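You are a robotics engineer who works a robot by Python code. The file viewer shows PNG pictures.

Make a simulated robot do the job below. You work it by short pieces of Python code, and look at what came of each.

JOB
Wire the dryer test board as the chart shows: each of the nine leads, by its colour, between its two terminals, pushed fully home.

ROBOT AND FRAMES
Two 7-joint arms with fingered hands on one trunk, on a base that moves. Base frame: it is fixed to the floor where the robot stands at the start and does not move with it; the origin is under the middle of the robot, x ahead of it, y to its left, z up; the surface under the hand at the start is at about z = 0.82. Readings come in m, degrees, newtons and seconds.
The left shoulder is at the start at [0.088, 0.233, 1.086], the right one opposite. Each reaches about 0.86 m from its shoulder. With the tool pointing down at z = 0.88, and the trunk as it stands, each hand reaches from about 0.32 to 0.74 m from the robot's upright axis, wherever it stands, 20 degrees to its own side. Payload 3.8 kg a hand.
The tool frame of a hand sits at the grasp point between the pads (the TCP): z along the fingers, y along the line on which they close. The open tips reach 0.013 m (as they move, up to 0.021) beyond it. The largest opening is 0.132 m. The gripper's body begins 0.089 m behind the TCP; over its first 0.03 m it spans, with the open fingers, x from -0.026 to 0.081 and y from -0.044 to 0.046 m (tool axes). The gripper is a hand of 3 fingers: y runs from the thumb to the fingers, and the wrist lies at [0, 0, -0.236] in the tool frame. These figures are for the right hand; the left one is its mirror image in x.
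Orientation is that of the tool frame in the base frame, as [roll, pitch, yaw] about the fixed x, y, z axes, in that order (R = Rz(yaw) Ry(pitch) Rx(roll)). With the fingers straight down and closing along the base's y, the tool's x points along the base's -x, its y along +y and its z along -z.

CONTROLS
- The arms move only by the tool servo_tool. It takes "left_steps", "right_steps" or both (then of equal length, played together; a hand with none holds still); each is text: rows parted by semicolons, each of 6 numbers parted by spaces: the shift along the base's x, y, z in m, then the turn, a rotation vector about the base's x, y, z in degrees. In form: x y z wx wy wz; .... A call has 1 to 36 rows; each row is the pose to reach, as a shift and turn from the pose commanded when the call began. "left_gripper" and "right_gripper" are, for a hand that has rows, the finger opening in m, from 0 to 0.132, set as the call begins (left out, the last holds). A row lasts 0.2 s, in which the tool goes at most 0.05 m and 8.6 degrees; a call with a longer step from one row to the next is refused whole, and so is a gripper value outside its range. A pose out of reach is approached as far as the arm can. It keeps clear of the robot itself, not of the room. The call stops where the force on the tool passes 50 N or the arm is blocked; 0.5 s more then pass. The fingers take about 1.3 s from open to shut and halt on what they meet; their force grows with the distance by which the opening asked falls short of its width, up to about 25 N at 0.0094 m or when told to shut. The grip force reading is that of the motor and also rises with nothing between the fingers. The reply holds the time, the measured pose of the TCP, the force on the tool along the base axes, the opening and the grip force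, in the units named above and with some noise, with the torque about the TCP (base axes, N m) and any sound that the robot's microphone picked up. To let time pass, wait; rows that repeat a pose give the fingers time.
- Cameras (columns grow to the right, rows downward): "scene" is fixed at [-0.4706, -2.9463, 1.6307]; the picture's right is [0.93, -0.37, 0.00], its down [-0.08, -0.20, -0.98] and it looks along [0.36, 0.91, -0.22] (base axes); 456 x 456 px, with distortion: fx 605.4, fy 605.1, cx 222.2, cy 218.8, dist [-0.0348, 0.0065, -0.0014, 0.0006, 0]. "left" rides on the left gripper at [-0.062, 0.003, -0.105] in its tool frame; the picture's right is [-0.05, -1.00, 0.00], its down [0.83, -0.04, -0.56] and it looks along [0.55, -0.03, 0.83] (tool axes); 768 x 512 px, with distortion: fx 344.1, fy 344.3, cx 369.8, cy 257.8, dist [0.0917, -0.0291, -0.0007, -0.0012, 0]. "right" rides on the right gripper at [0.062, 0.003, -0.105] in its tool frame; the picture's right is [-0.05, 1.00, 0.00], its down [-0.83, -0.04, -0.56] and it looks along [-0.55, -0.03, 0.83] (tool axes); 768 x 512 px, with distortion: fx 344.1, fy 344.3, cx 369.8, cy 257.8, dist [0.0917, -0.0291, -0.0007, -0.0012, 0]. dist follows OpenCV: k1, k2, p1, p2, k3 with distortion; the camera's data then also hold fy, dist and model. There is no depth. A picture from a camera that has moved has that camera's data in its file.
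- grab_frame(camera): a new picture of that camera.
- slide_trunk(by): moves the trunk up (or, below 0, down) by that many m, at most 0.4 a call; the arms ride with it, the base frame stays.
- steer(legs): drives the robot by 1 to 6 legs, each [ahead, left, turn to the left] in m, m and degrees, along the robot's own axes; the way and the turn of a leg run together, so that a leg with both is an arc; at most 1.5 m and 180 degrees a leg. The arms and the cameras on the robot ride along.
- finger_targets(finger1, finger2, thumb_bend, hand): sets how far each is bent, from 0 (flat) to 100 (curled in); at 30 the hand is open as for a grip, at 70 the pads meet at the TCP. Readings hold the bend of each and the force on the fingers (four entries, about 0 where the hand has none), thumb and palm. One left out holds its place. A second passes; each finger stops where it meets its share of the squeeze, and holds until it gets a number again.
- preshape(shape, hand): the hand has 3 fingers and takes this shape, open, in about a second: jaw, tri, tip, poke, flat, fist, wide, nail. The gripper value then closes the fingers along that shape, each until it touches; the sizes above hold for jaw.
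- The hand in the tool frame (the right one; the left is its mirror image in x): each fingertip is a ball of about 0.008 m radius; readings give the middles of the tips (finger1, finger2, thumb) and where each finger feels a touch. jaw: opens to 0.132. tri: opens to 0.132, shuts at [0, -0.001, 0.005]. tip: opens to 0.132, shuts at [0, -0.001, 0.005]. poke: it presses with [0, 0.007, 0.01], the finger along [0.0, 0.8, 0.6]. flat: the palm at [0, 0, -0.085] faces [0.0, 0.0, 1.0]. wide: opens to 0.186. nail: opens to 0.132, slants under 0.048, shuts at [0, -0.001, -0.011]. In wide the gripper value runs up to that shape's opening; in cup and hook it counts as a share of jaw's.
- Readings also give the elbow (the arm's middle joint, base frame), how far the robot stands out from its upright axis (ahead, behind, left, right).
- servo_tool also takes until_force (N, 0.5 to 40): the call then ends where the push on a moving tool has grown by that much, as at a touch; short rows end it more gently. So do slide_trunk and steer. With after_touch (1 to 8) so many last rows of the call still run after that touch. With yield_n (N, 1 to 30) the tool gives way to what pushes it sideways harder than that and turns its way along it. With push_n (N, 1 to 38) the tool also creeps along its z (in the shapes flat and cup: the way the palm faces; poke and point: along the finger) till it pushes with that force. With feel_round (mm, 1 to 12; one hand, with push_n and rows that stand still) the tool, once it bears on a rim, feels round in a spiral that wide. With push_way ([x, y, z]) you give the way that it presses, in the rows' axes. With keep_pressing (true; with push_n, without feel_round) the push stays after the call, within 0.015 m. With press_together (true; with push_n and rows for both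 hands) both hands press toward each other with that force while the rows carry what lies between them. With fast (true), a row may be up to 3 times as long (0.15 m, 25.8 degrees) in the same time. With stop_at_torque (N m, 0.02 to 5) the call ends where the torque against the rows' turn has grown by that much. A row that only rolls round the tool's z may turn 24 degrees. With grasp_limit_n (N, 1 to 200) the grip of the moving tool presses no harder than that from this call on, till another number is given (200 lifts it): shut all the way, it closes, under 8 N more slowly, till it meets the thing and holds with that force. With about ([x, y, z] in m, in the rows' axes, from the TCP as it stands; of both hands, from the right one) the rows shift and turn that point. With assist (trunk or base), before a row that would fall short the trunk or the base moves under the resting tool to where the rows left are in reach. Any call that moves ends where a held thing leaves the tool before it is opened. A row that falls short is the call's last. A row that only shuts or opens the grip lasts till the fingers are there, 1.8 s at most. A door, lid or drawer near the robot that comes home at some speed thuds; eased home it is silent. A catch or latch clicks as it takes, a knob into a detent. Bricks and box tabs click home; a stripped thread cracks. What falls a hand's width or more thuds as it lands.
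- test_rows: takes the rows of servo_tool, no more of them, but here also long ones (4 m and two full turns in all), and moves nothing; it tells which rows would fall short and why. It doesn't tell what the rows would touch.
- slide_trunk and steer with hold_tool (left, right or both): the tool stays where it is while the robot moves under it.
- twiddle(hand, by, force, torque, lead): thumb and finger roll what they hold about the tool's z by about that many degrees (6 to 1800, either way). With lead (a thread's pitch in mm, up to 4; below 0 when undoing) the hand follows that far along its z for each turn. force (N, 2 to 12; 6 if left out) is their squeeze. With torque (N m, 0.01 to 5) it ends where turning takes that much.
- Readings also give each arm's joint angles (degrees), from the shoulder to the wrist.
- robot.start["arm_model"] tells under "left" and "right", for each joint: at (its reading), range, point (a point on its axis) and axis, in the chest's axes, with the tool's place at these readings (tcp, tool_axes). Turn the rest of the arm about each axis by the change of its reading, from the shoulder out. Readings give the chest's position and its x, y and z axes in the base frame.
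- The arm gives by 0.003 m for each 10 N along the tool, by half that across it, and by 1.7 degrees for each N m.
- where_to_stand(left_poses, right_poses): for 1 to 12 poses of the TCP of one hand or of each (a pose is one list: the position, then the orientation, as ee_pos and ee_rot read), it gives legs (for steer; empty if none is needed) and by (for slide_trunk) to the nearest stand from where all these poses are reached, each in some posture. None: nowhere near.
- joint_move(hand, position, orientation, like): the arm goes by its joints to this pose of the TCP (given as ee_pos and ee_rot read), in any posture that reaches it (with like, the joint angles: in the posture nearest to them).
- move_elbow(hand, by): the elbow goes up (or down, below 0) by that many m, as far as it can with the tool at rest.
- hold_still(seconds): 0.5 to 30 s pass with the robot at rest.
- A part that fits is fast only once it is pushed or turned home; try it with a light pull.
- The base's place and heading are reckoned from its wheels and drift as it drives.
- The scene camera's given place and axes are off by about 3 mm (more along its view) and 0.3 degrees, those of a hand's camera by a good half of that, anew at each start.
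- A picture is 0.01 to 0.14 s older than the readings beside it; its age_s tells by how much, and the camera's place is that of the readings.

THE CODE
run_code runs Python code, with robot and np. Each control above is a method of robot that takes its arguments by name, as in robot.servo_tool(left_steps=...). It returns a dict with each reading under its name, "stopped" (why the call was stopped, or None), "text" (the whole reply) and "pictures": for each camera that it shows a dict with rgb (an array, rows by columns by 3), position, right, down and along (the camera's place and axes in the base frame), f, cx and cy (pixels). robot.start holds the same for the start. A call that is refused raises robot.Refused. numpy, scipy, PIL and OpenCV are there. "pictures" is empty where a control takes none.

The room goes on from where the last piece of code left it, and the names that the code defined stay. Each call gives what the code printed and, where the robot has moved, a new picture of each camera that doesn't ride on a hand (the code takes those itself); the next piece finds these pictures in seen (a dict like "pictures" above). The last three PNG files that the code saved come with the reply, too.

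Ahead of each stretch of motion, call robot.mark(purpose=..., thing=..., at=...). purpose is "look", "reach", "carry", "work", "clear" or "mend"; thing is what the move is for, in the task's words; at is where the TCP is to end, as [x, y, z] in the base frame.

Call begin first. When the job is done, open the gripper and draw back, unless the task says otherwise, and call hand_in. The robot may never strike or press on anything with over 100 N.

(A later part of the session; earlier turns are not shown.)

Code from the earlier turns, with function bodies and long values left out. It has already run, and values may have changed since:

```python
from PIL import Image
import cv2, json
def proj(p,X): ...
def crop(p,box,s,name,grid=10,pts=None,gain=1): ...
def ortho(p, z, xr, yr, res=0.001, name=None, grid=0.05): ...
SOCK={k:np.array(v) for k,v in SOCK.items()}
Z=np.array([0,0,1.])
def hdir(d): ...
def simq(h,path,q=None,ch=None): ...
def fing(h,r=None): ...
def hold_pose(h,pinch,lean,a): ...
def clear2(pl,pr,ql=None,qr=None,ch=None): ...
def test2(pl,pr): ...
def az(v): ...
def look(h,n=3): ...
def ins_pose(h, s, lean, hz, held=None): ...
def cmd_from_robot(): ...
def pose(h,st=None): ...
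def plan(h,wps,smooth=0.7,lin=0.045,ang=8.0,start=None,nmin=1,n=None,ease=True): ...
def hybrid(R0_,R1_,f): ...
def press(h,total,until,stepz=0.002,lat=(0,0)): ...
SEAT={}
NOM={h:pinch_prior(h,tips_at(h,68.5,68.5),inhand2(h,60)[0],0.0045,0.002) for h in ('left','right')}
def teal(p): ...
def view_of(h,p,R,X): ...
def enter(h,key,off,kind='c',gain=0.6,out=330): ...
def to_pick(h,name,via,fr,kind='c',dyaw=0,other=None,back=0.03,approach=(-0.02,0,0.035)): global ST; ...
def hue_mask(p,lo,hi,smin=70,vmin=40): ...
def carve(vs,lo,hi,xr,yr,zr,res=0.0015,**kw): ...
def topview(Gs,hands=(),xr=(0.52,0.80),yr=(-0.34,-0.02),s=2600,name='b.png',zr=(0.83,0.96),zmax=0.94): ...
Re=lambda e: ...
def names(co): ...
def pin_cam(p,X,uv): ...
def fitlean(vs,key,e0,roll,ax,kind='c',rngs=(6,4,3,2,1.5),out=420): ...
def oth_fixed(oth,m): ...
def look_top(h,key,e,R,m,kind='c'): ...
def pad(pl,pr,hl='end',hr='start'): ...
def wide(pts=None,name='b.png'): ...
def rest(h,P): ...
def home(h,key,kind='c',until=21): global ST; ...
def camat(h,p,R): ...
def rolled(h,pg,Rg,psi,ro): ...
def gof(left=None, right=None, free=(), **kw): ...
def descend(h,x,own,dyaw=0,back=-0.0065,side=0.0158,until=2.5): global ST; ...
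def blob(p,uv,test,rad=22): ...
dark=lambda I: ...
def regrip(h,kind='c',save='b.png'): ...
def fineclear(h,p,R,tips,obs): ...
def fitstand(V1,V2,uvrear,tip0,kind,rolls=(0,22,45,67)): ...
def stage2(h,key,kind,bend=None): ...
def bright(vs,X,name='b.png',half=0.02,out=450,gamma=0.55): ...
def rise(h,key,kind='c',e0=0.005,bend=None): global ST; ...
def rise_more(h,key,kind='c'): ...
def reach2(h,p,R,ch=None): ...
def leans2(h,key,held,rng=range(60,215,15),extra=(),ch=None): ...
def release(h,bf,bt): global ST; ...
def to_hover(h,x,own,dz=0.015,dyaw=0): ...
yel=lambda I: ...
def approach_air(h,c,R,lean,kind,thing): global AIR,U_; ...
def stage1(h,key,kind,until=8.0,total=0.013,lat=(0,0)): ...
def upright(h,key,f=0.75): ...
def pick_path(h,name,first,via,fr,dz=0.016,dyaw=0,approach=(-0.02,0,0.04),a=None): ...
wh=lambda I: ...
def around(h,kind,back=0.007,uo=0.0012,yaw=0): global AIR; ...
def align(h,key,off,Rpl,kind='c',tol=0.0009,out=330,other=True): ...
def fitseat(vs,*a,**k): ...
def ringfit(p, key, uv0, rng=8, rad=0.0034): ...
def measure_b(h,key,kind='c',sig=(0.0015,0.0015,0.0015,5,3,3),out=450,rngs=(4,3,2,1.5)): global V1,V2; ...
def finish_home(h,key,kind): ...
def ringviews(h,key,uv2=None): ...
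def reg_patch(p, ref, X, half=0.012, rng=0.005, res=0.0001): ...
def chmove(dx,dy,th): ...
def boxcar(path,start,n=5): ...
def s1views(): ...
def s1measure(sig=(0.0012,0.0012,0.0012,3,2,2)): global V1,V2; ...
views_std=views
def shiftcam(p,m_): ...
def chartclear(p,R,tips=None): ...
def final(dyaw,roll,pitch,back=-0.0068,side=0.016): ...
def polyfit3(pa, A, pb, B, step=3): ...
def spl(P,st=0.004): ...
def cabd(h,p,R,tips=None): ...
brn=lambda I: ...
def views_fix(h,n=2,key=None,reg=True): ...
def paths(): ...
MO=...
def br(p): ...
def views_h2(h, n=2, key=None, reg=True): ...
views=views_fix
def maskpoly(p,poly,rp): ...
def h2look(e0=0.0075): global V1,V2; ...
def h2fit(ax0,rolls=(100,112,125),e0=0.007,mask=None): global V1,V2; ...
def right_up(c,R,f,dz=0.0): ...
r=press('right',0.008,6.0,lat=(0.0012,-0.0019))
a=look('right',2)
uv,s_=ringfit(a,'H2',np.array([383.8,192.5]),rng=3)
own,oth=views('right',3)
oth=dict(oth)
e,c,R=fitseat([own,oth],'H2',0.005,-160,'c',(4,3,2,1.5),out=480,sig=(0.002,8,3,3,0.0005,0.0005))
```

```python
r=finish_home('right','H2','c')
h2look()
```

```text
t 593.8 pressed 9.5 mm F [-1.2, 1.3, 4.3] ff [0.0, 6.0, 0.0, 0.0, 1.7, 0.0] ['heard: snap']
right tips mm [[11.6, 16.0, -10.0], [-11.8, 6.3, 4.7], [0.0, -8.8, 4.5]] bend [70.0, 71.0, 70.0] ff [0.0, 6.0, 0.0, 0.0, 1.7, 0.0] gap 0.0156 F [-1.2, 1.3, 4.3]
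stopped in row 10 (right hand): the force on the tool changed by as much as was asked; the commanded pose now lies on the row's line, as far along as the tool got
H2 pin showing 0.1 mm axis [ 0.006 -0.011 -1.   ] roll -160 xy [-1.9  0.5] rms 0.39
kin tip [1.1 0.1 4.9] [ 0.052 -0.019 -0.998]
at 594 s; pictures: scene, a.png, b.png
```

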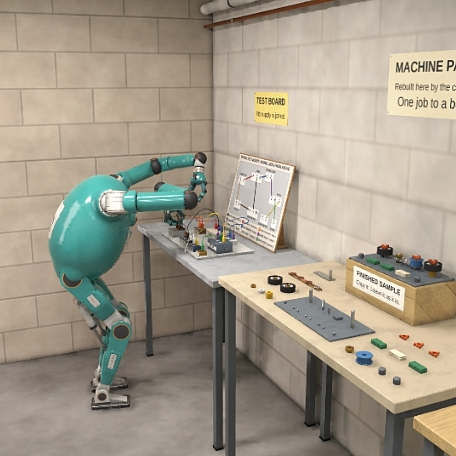

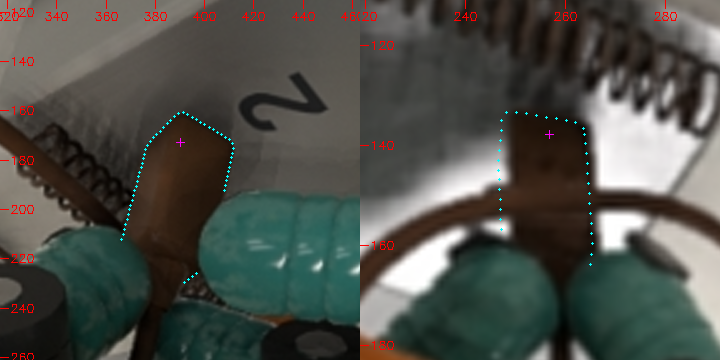

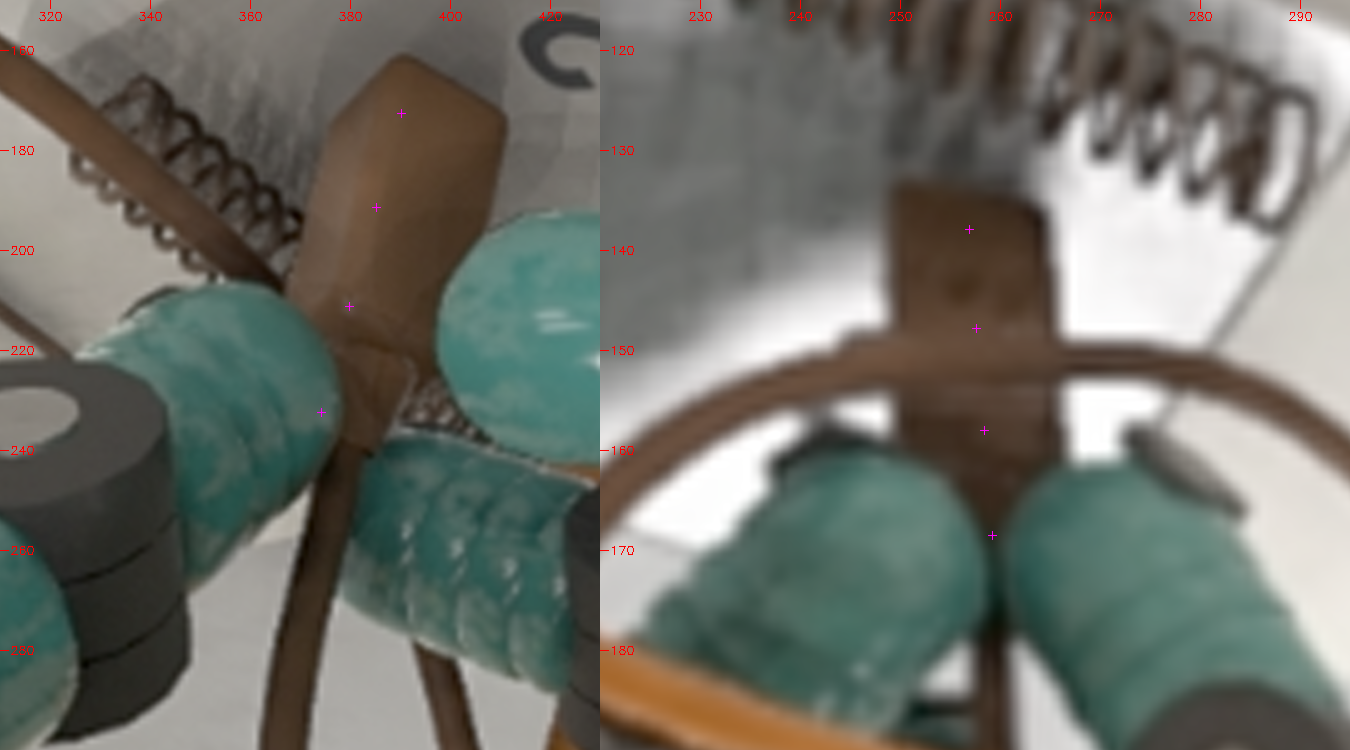

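```python
views=views_std
pe,Re_=hold_pose('right',[0.43,0.0,1.03],-150,62)
robot.mark(purpose='clear',thing='brown lead',at=[float(v) for v in pe])
release('right',64,62)
p0,Rq=pose('right');u=hdir(-157)
pr=plan('right',[(p0+0.028*u+0.018*Z,Rq),(p0+0.04*u+0.07*Z,hybrid(Rq,Re_,0.5)),(pe,Re_)],smooth=0.6)
p1,R1_=pose('left');pl_,Rl_=ins_pose('left',np.array([0.60,0.15,1.0]),70,0,NOM['left'])
pl=plan('left',[((p1+pl_)/2+[0,0,0.005],hybrid(R1_,Rl_,0.5)),(pl_,Rl_)],n=len(pr))
pl,pr=pad(pl,pr,'end','end')
print(simq('left',pl),simq('right',pr),clear2(pl,pr).min(),test2(pl,pr))
gof(pl,pr,free=('right',),minclear=2)
Lv,Rv=look('left',4),look('right',4)
Image.fromarray(np.hstack([crop(p,(0,0,768,512),1.0,None,grid=100) for p in (Lv,Rv)])).save('a.png')
```

```text
right tips mm [[11.6, 16.0, -10.0], [-11.4, 17.6, 5.3], [0.3, -21.0, 3.4]] bend [70.0, 64.0, 62.0] ff [0.0, 0.1, 0.0, 0.0, 0.0, 0.0] gap 0.0273 F [-0.8, 0.0, -0.4]
{'q': array([116.,  81., -73.,  83., -49.,  90.,  -3.]), 'err': np.float64(0.0), 'margin': 25, 'endm': 25, 'dq': 3, 'elbow': array([0.4 , 0.43, 1.17])} {'q': array([130.,  47., -63., 128.,  90., -85., -44.]), 'err': np.float64(0.0), 'margin': 15, 'endm': 16, 'dq': 8, 'elbow': array([ 0.37, -0.36,  1.21])} 0.113 every row is in reach
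t 597.1 left [0.6072 0.1563 1.0285] err [ 2.3 -1.7  0.2] 0.5 deg F [-0.4, 0.1, -0.1] ff 0.0 0.0 q [112  80 -68  82 -51  91  -2]
t 597.1 right [ 0.426  -0.0052  1.0323] err [1.  0.3 0.6] 0.4 deg F [-0.7, -0.8, 0.1] ff 0.0 0.1 q [123  43 -55 127  87 -93 -44]
at 597 s; pictures: scene, a.png
```

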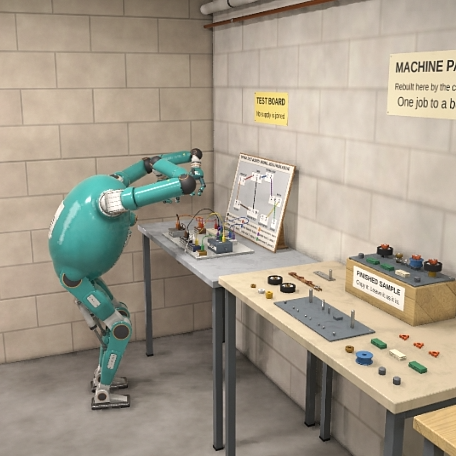

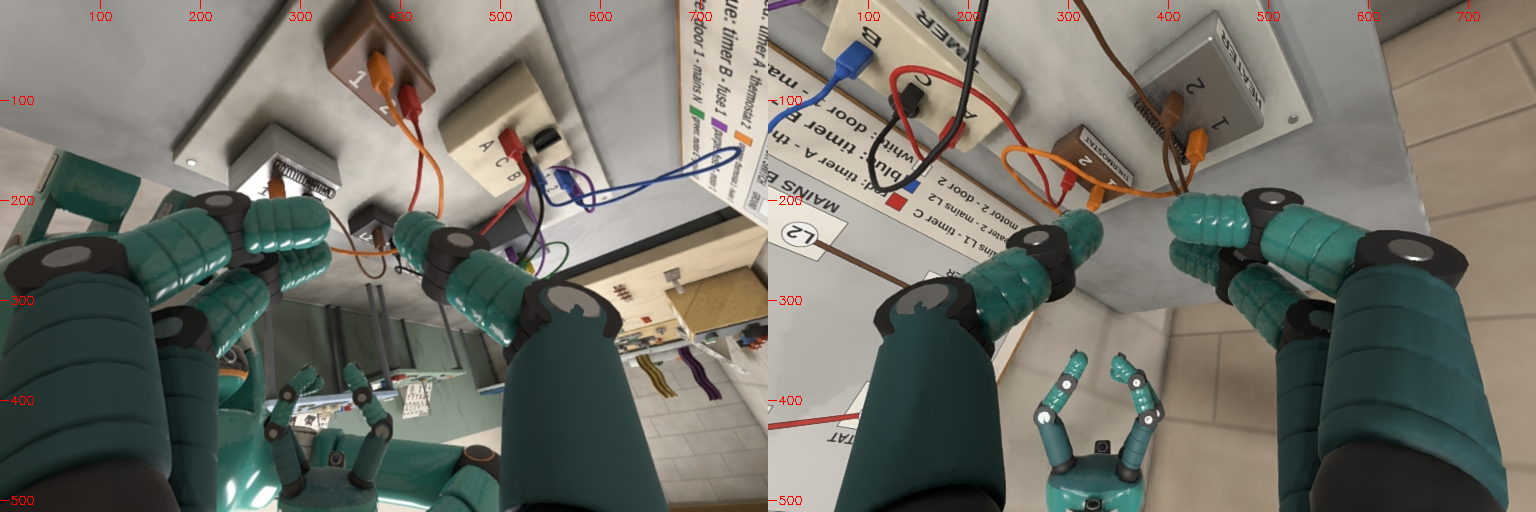

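```python
Lv,Rv=look('left',6),look('right',6)
Image.fromarray(np.hstack([crop(br(Lv),(315,0,445,140),5.4,None,grid=20)[:750],crop(br(Rv),(270,110,385,225),6.55,None,grid=20)[:750]])).save('a.png')
Image.fromarray(np.hstack([crop(br(Lv),(430,50,620,240),3.9,None,grid=20)[:740],crop(br(Rv),(40,0,260,200),3.7,None,grid=20)[:740]])).save('b.png')
```

```text
at 597 s; pictures: a.png, b.png
```

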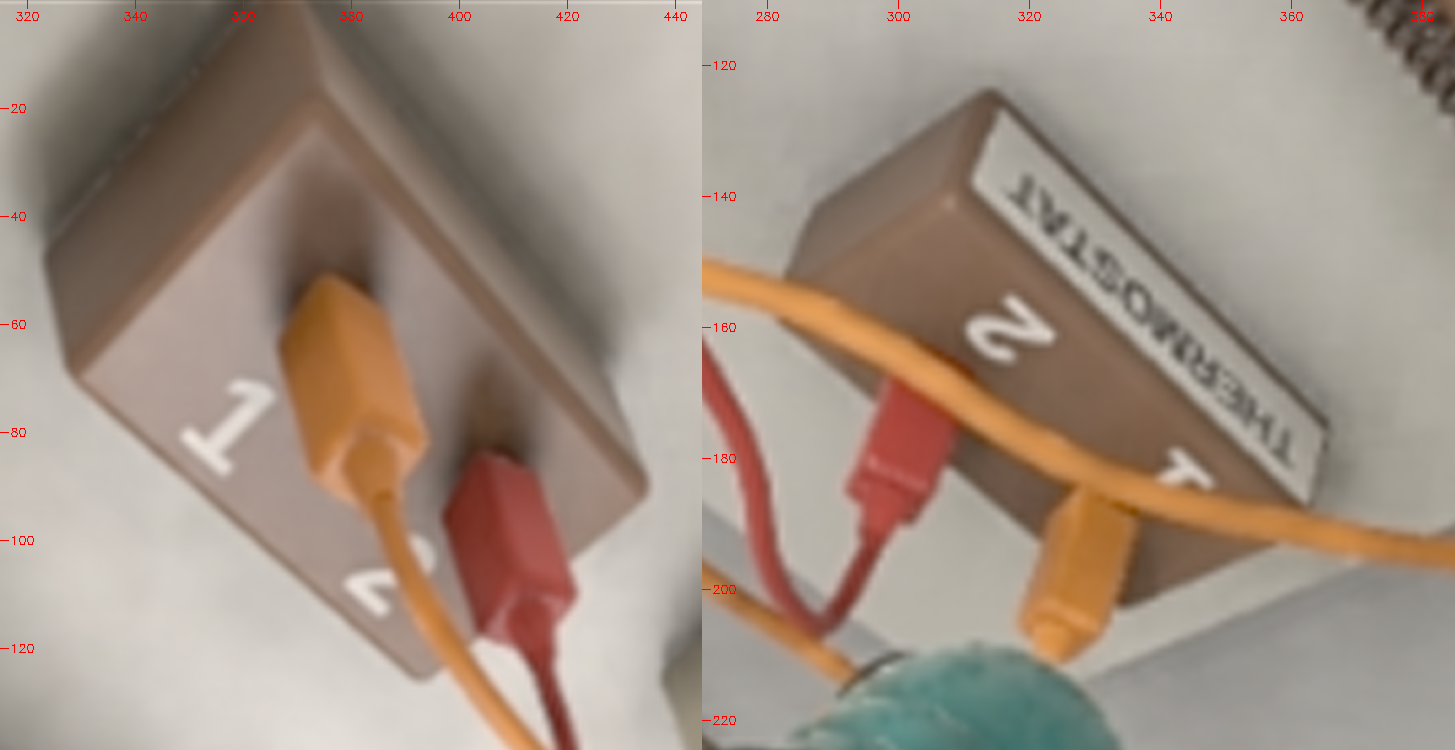

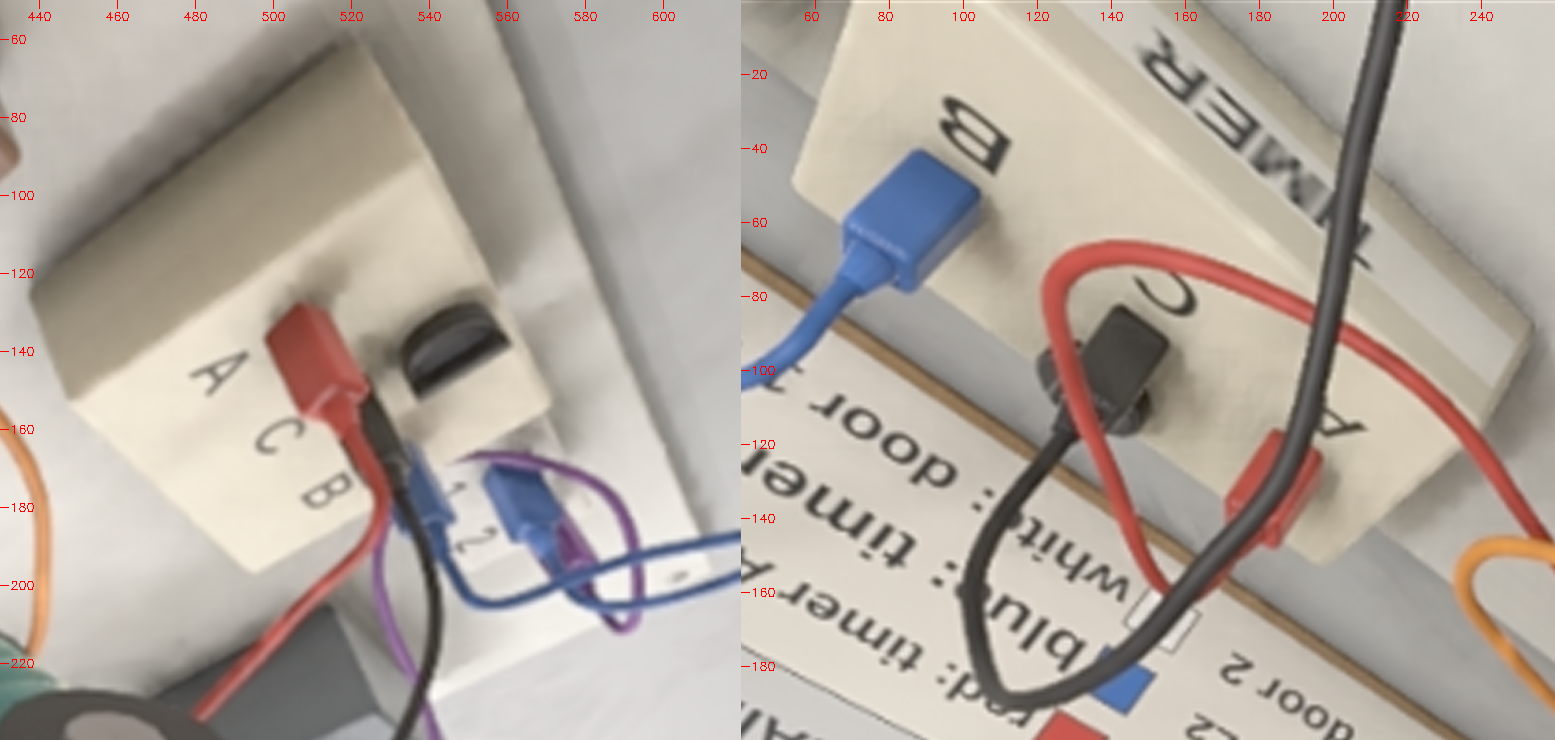

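```python
xr,yr=(0.570,0.600),(0.040,0.068)
def whitemap(p,z,dx=0,dy=0):
    o=ortho(p,z,(xr[0]+dx,xr[1]+dx),(yr[0]+dy,yr[1]+dy),res=0.0002,grid=0).astype(float)[:148,:138];return o
oL,oR=whitemap(Lv,0.8573),whitemap(Rv,0.8573)
Image.fromarray(np.hstack([oL,oR]).astype(np.uint8)).resize((1104,592),Image.BICUBIC).save('a.png')
def feat(o):
    b=o[...,2];ok=(o[...,0]-o[...,2])<75;return b,cv2.erode(ok.astype(np.uint8),np.ones((7,7)))>0
best=[]
bR,mR=feat(oR);box=np.zeros_like(mR);box[25:110,25:115]=True
for dx in np.arange(-0.004,0.0041,0.0002):
    for dy in np.arange(-0.004,0.0041,0.0002):
        bL,mL=feat(whitemap(Lv,0.8573,dx,dy));m_=mL&mR&box
        if m_.sum()>1500:best.append((np.corrcoef(bL[m_],bR[m_])[0,1],dx,dy))
best.sort(reverse=True);print(best[:3])
_,dx,dy=best[0];Lv2=shiftcam(Lv,np.array([-dx,-dy,0]))
for k,ro in (('S2',-157),('S1',107)):
    fitseat([Lv2,Rv],k,0.0,ro,'c',(4,3,2,1.5),out=400,sig=(0.003,8,1.5,1.5,0.003,0.003),save='b.png' if k=='S2' else 'c.png')
```

```text
[(np.float64(0.9550781413169471), np.float64(-0.0023999999999999994), np.float64(-0.0021999999999999993)), (np.float64(0.9528474459406759), np.float64(-0.0023999999999999994), np.float64(-0.001999999999999999)), (np.float64(0.9493902691734674), np.float64(-0.0021999999999999993), np.float64(-0.0021999999999999993))]
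S2 pin showing 0.6 mm axis [ 0.021  0.003 -1.   ] roll -158 xy [1.6 0.6] rms 0.53
S1 pin showing -0.2 mm axis [ 0.02   0.013 -1.   ] roll 105 xy [1.4 0.1] rms 0.61
at 597 s; pictures: a.png, b.png, c.png
```

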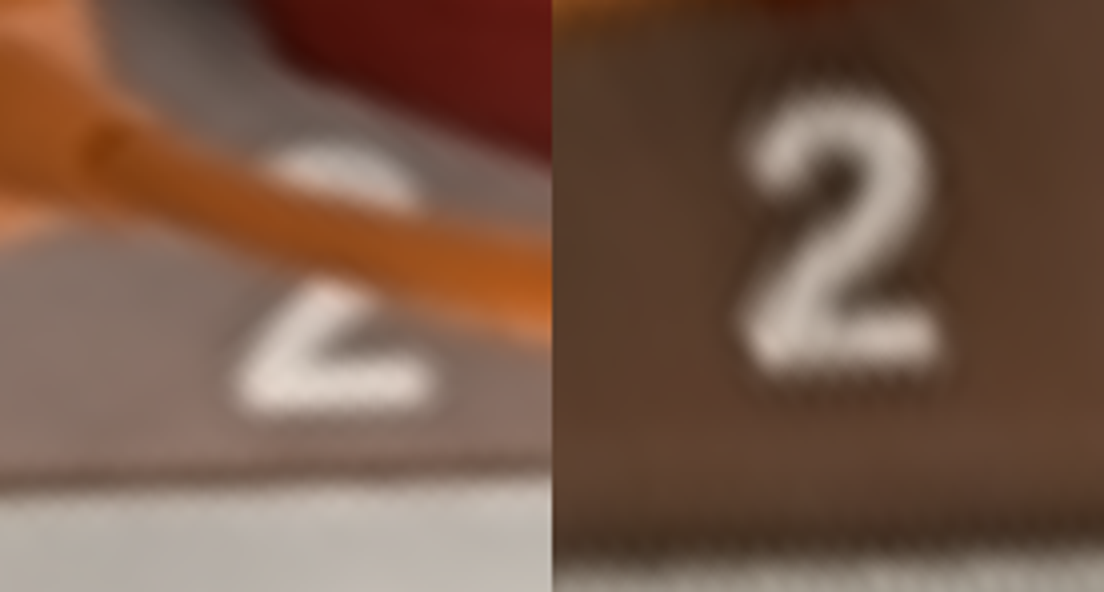

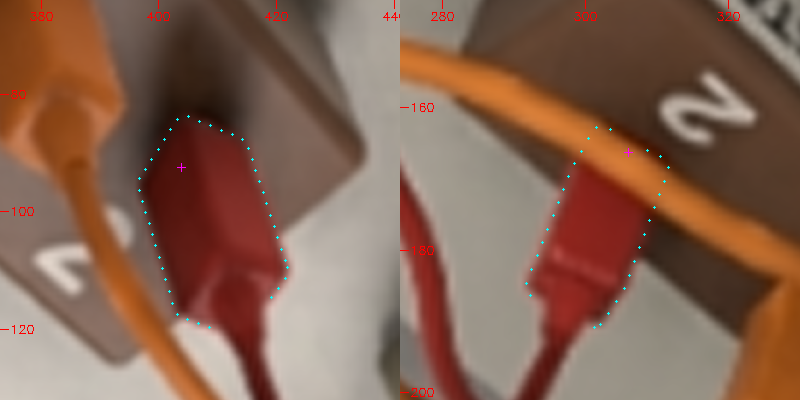

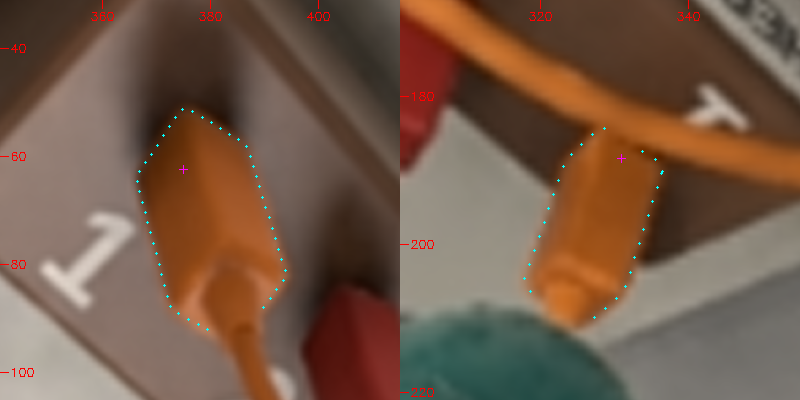

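```python
CMD=cmd_from_robot()
def endplan(tr,lr,ar,tl,ll,al):
    pe,Re2=hold_pose('right',tr,lr,ar);pf,Rf=hold_pose('left',tl,ll,al)
    p0,Rq=pose('right');p1,R1_=pose('left')
    pr=plan('right',[(np.array([0.435,-0.08,1.09]),hybrid(Rq,Re2,0.3)),(np.array([0.44,-0.2,1.11]),hybrid(Rq,Re2,0.65)),(pe,Re2)],smooth=0.7)
    pl=plan('left',[((p1+pf)/2+[0.01,0,0.01],hybrid(R1_,Rf,0.5)),(pf,Rf)],n=len(pr))
    pl,pr=pad(pl,pr,'end','end')
    print(simq('left',pl),simq('right',pr),clear2(pl,pr).min())
    print({k:view_of('right',pe,Re2,SOCK[k]+0.01*Z).round().astype(int).tolist() for k in ('G','D2','D1','N','L1','L2','M1','ME','M2','F1','F2')})
    print({k:view_of('left',pf,Rf,SOCK[k]+0.01*Z).round().astype(int).tolist() for k in ('H1','H2','S1','S2','L2','TA')})
    return pl,pr
pl,pr=endplan([0.44,-0.38,1.11],-140,72,[0.50,0.30,1.11],105,70)
print(test2(pl,pr))
```

```text
{'q': array([117., 111., -60., 104., -52.,  99.,  28.]), 'err': np.float64(0.0), 'margin': 16, 'endm': 16, 'dq': 4, 'elbow': array([0.25, 0.52, 1.2 ])} {'q': array([ 113.,  101.,  -51.,  105.,  119.,  -99., -126.]), 'err': np.float64(0.0), 'margin': 16, 'endm': 16, 'dq': 9, 'elbow': array([ 0.14, -0.54,  1.19])} 0.214
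{'G': [400, 74], 'D2': [430, 148], 'D1': [442, 174], 'N': [453, 220], 'L1': [461, 238], 'L2': [469, 254], 'M1': [336, 190], 'ME': [318, 165], 'M2': [297, 137], 'F1': [312, 242], 'F2': [298, 226]}
{'H1': [343, 220], 'H2': [349, 238], 'S1': [443, 186], 'S2': [443, 206], 'L2': [359, 282], 'TA': [473, 250]}
every row is in reach
at 597 s; pictures: scene
```

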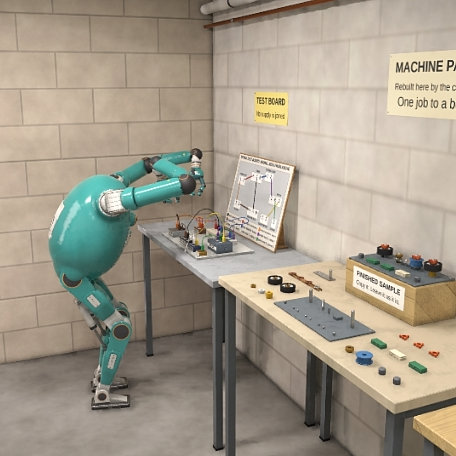

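```python
robot.mark(purpose='clear',thing='dryer test board',at=[float(v) for v in pr[-1][0]])
r=gof(pl,pr,free=('left','right'),left_gripper=0.12,right_gripper=0.12)
print(r['left_finger_gap'],r['right_finger_gap'],r['stopped'],r.get('stops so far'))
Lv,Rv=look('left',5),look('right',5)
rot=lambda im:np.ascontiguousarray(im[::-1,::-1])
Image.fromarray(rot(np.asarray(crop(br(Rv),(200,20,580,340),3.2,None,grid=1000)))).save('a.png')
Image.fromarray(rot(np.asarray(crop(br(Lv),(230,120,600,400),3.2,None,grid=1000)))).save('b.png')
```

```text
t 600.0 left [0.5007 0.3073 1.1125] err [ 0.3  0.4 -0.2] 0.7 deg F [0.4, -0.2, 0.7] ff 0.1 0.0 q [119 111 -62 104 -53  99  28]
t 600.0 right [ 0.435  -0.3868  1.1127] err [-1.3 -0.8 -0.2] 0.4 deg F [-0.4, 0.5, -0.3] ff 0.0 0.0 q [  94   97  -28  104  116 -104 -124]
0.1212 0.1197 None 1, the hardest at 52 N
at 600 s; pictures: scene, a.png, b.png
```

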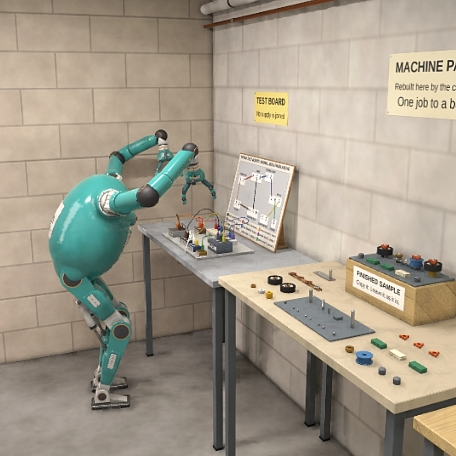

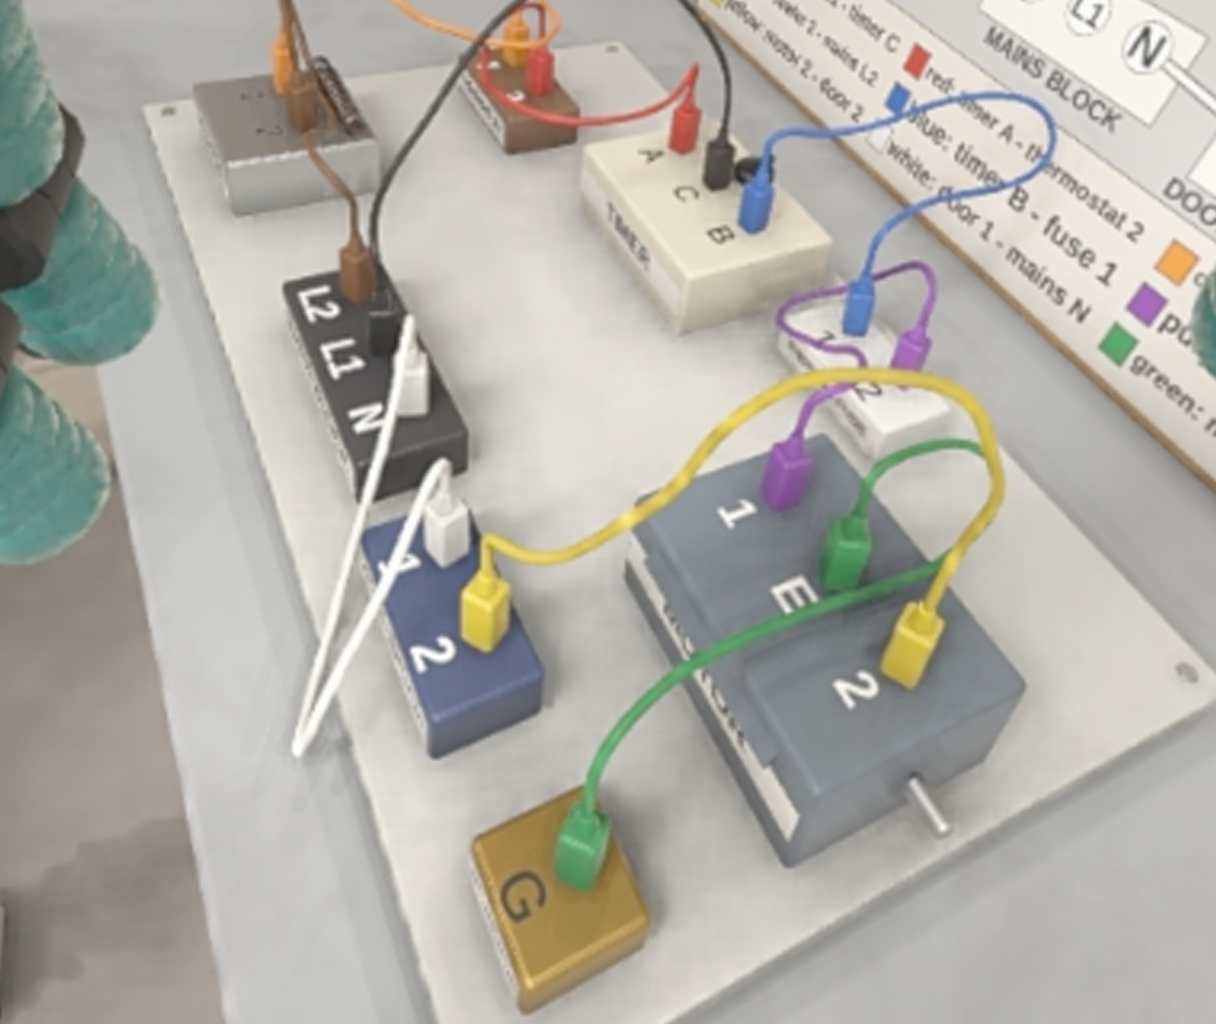

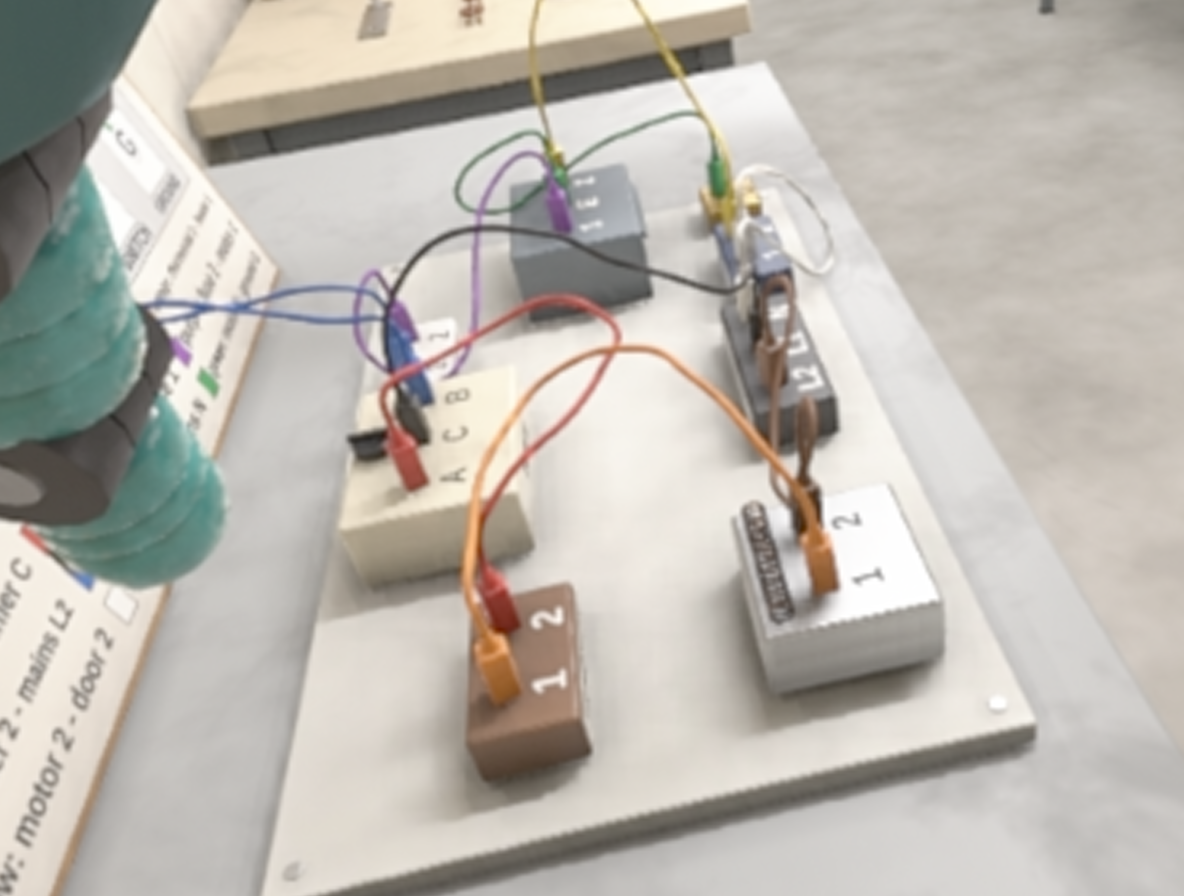

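```python
tiles=[]
for k in ['G','D2','D1','N','L1','L2','M2','ME','M1','F2','F1','TB','TC','TA','S2','S1','H2','H1']:
    p=Lv if k in ('S1','S2','H1','TA') else Rv
    S=SOCK[k];uv=proj(p,S+0.013*Z);d=np.linalg.norm(S-p['position']);hw=int(round(0.026/d*344))
    x0,y0=int(uv[0])-hw,int(uv[1])-hw;s=240/(2*hw)
    im=np.asarray(Image.fromarray(np.clip(br(p)['rgb'],0,255).astype(np.uint8)[y0:y0+2*hw,x0:x0+2*hw]).resize((240,240),Image.BICUBIC)).copy()
    for hh,col in ((0,(255,0,255)),(0.0254,(0,255,255))):
        q=(proj(p,S+hh*Z)-[x0,y0]+0.5)*s;cv2.drawMarker(im,(int(q[0]),int(q[1])),col,0,9,1)
    im=np.ascontiguousarray(im[::-1,::-1]);cv2.putText(im,k,(4,20),0,0.7,(255,0,0),2);tiles.append(im)
Image.fromarray(np.vstack([np.hstack(tiles[i:i+6]) for i in (0,6,12)])).save('a.png')
```

```text
at 600 s; pictures: a.png
```

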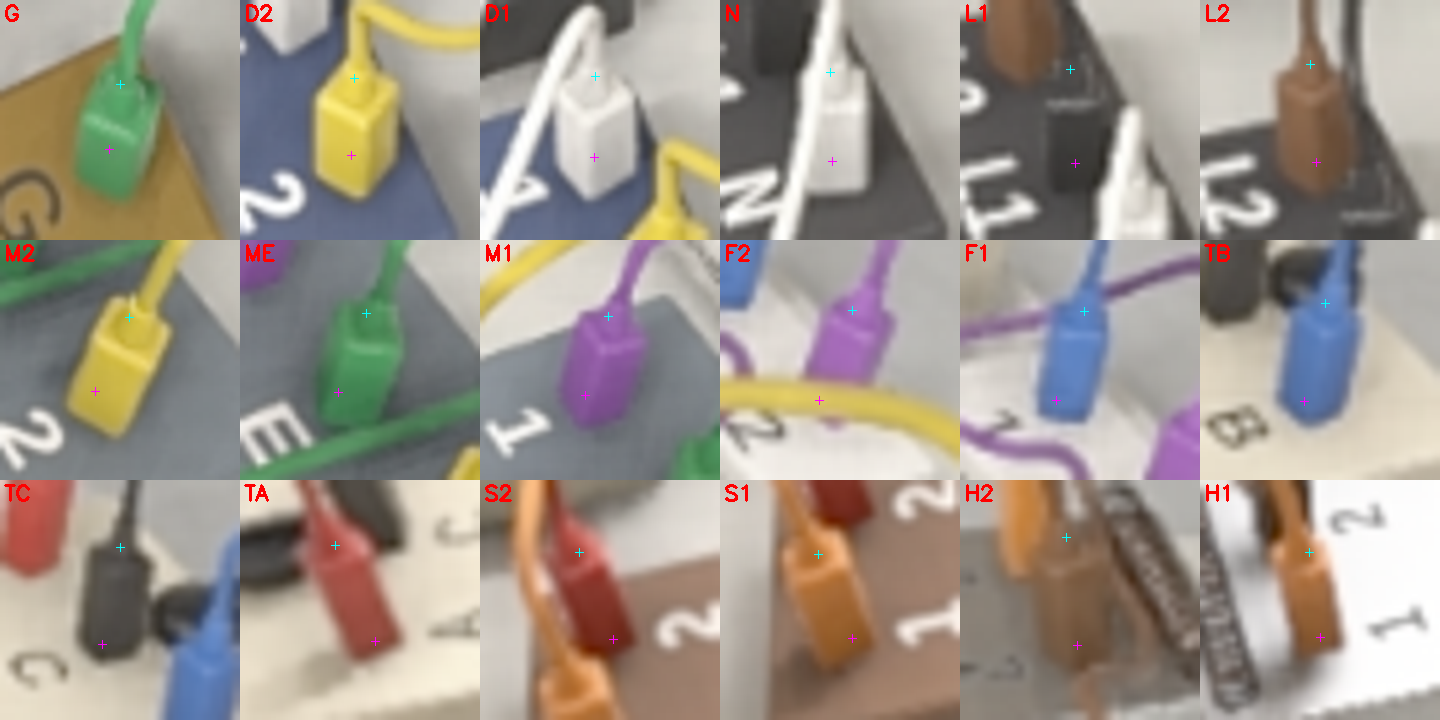

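Request:
hand_in()

```text
Handed in.
```

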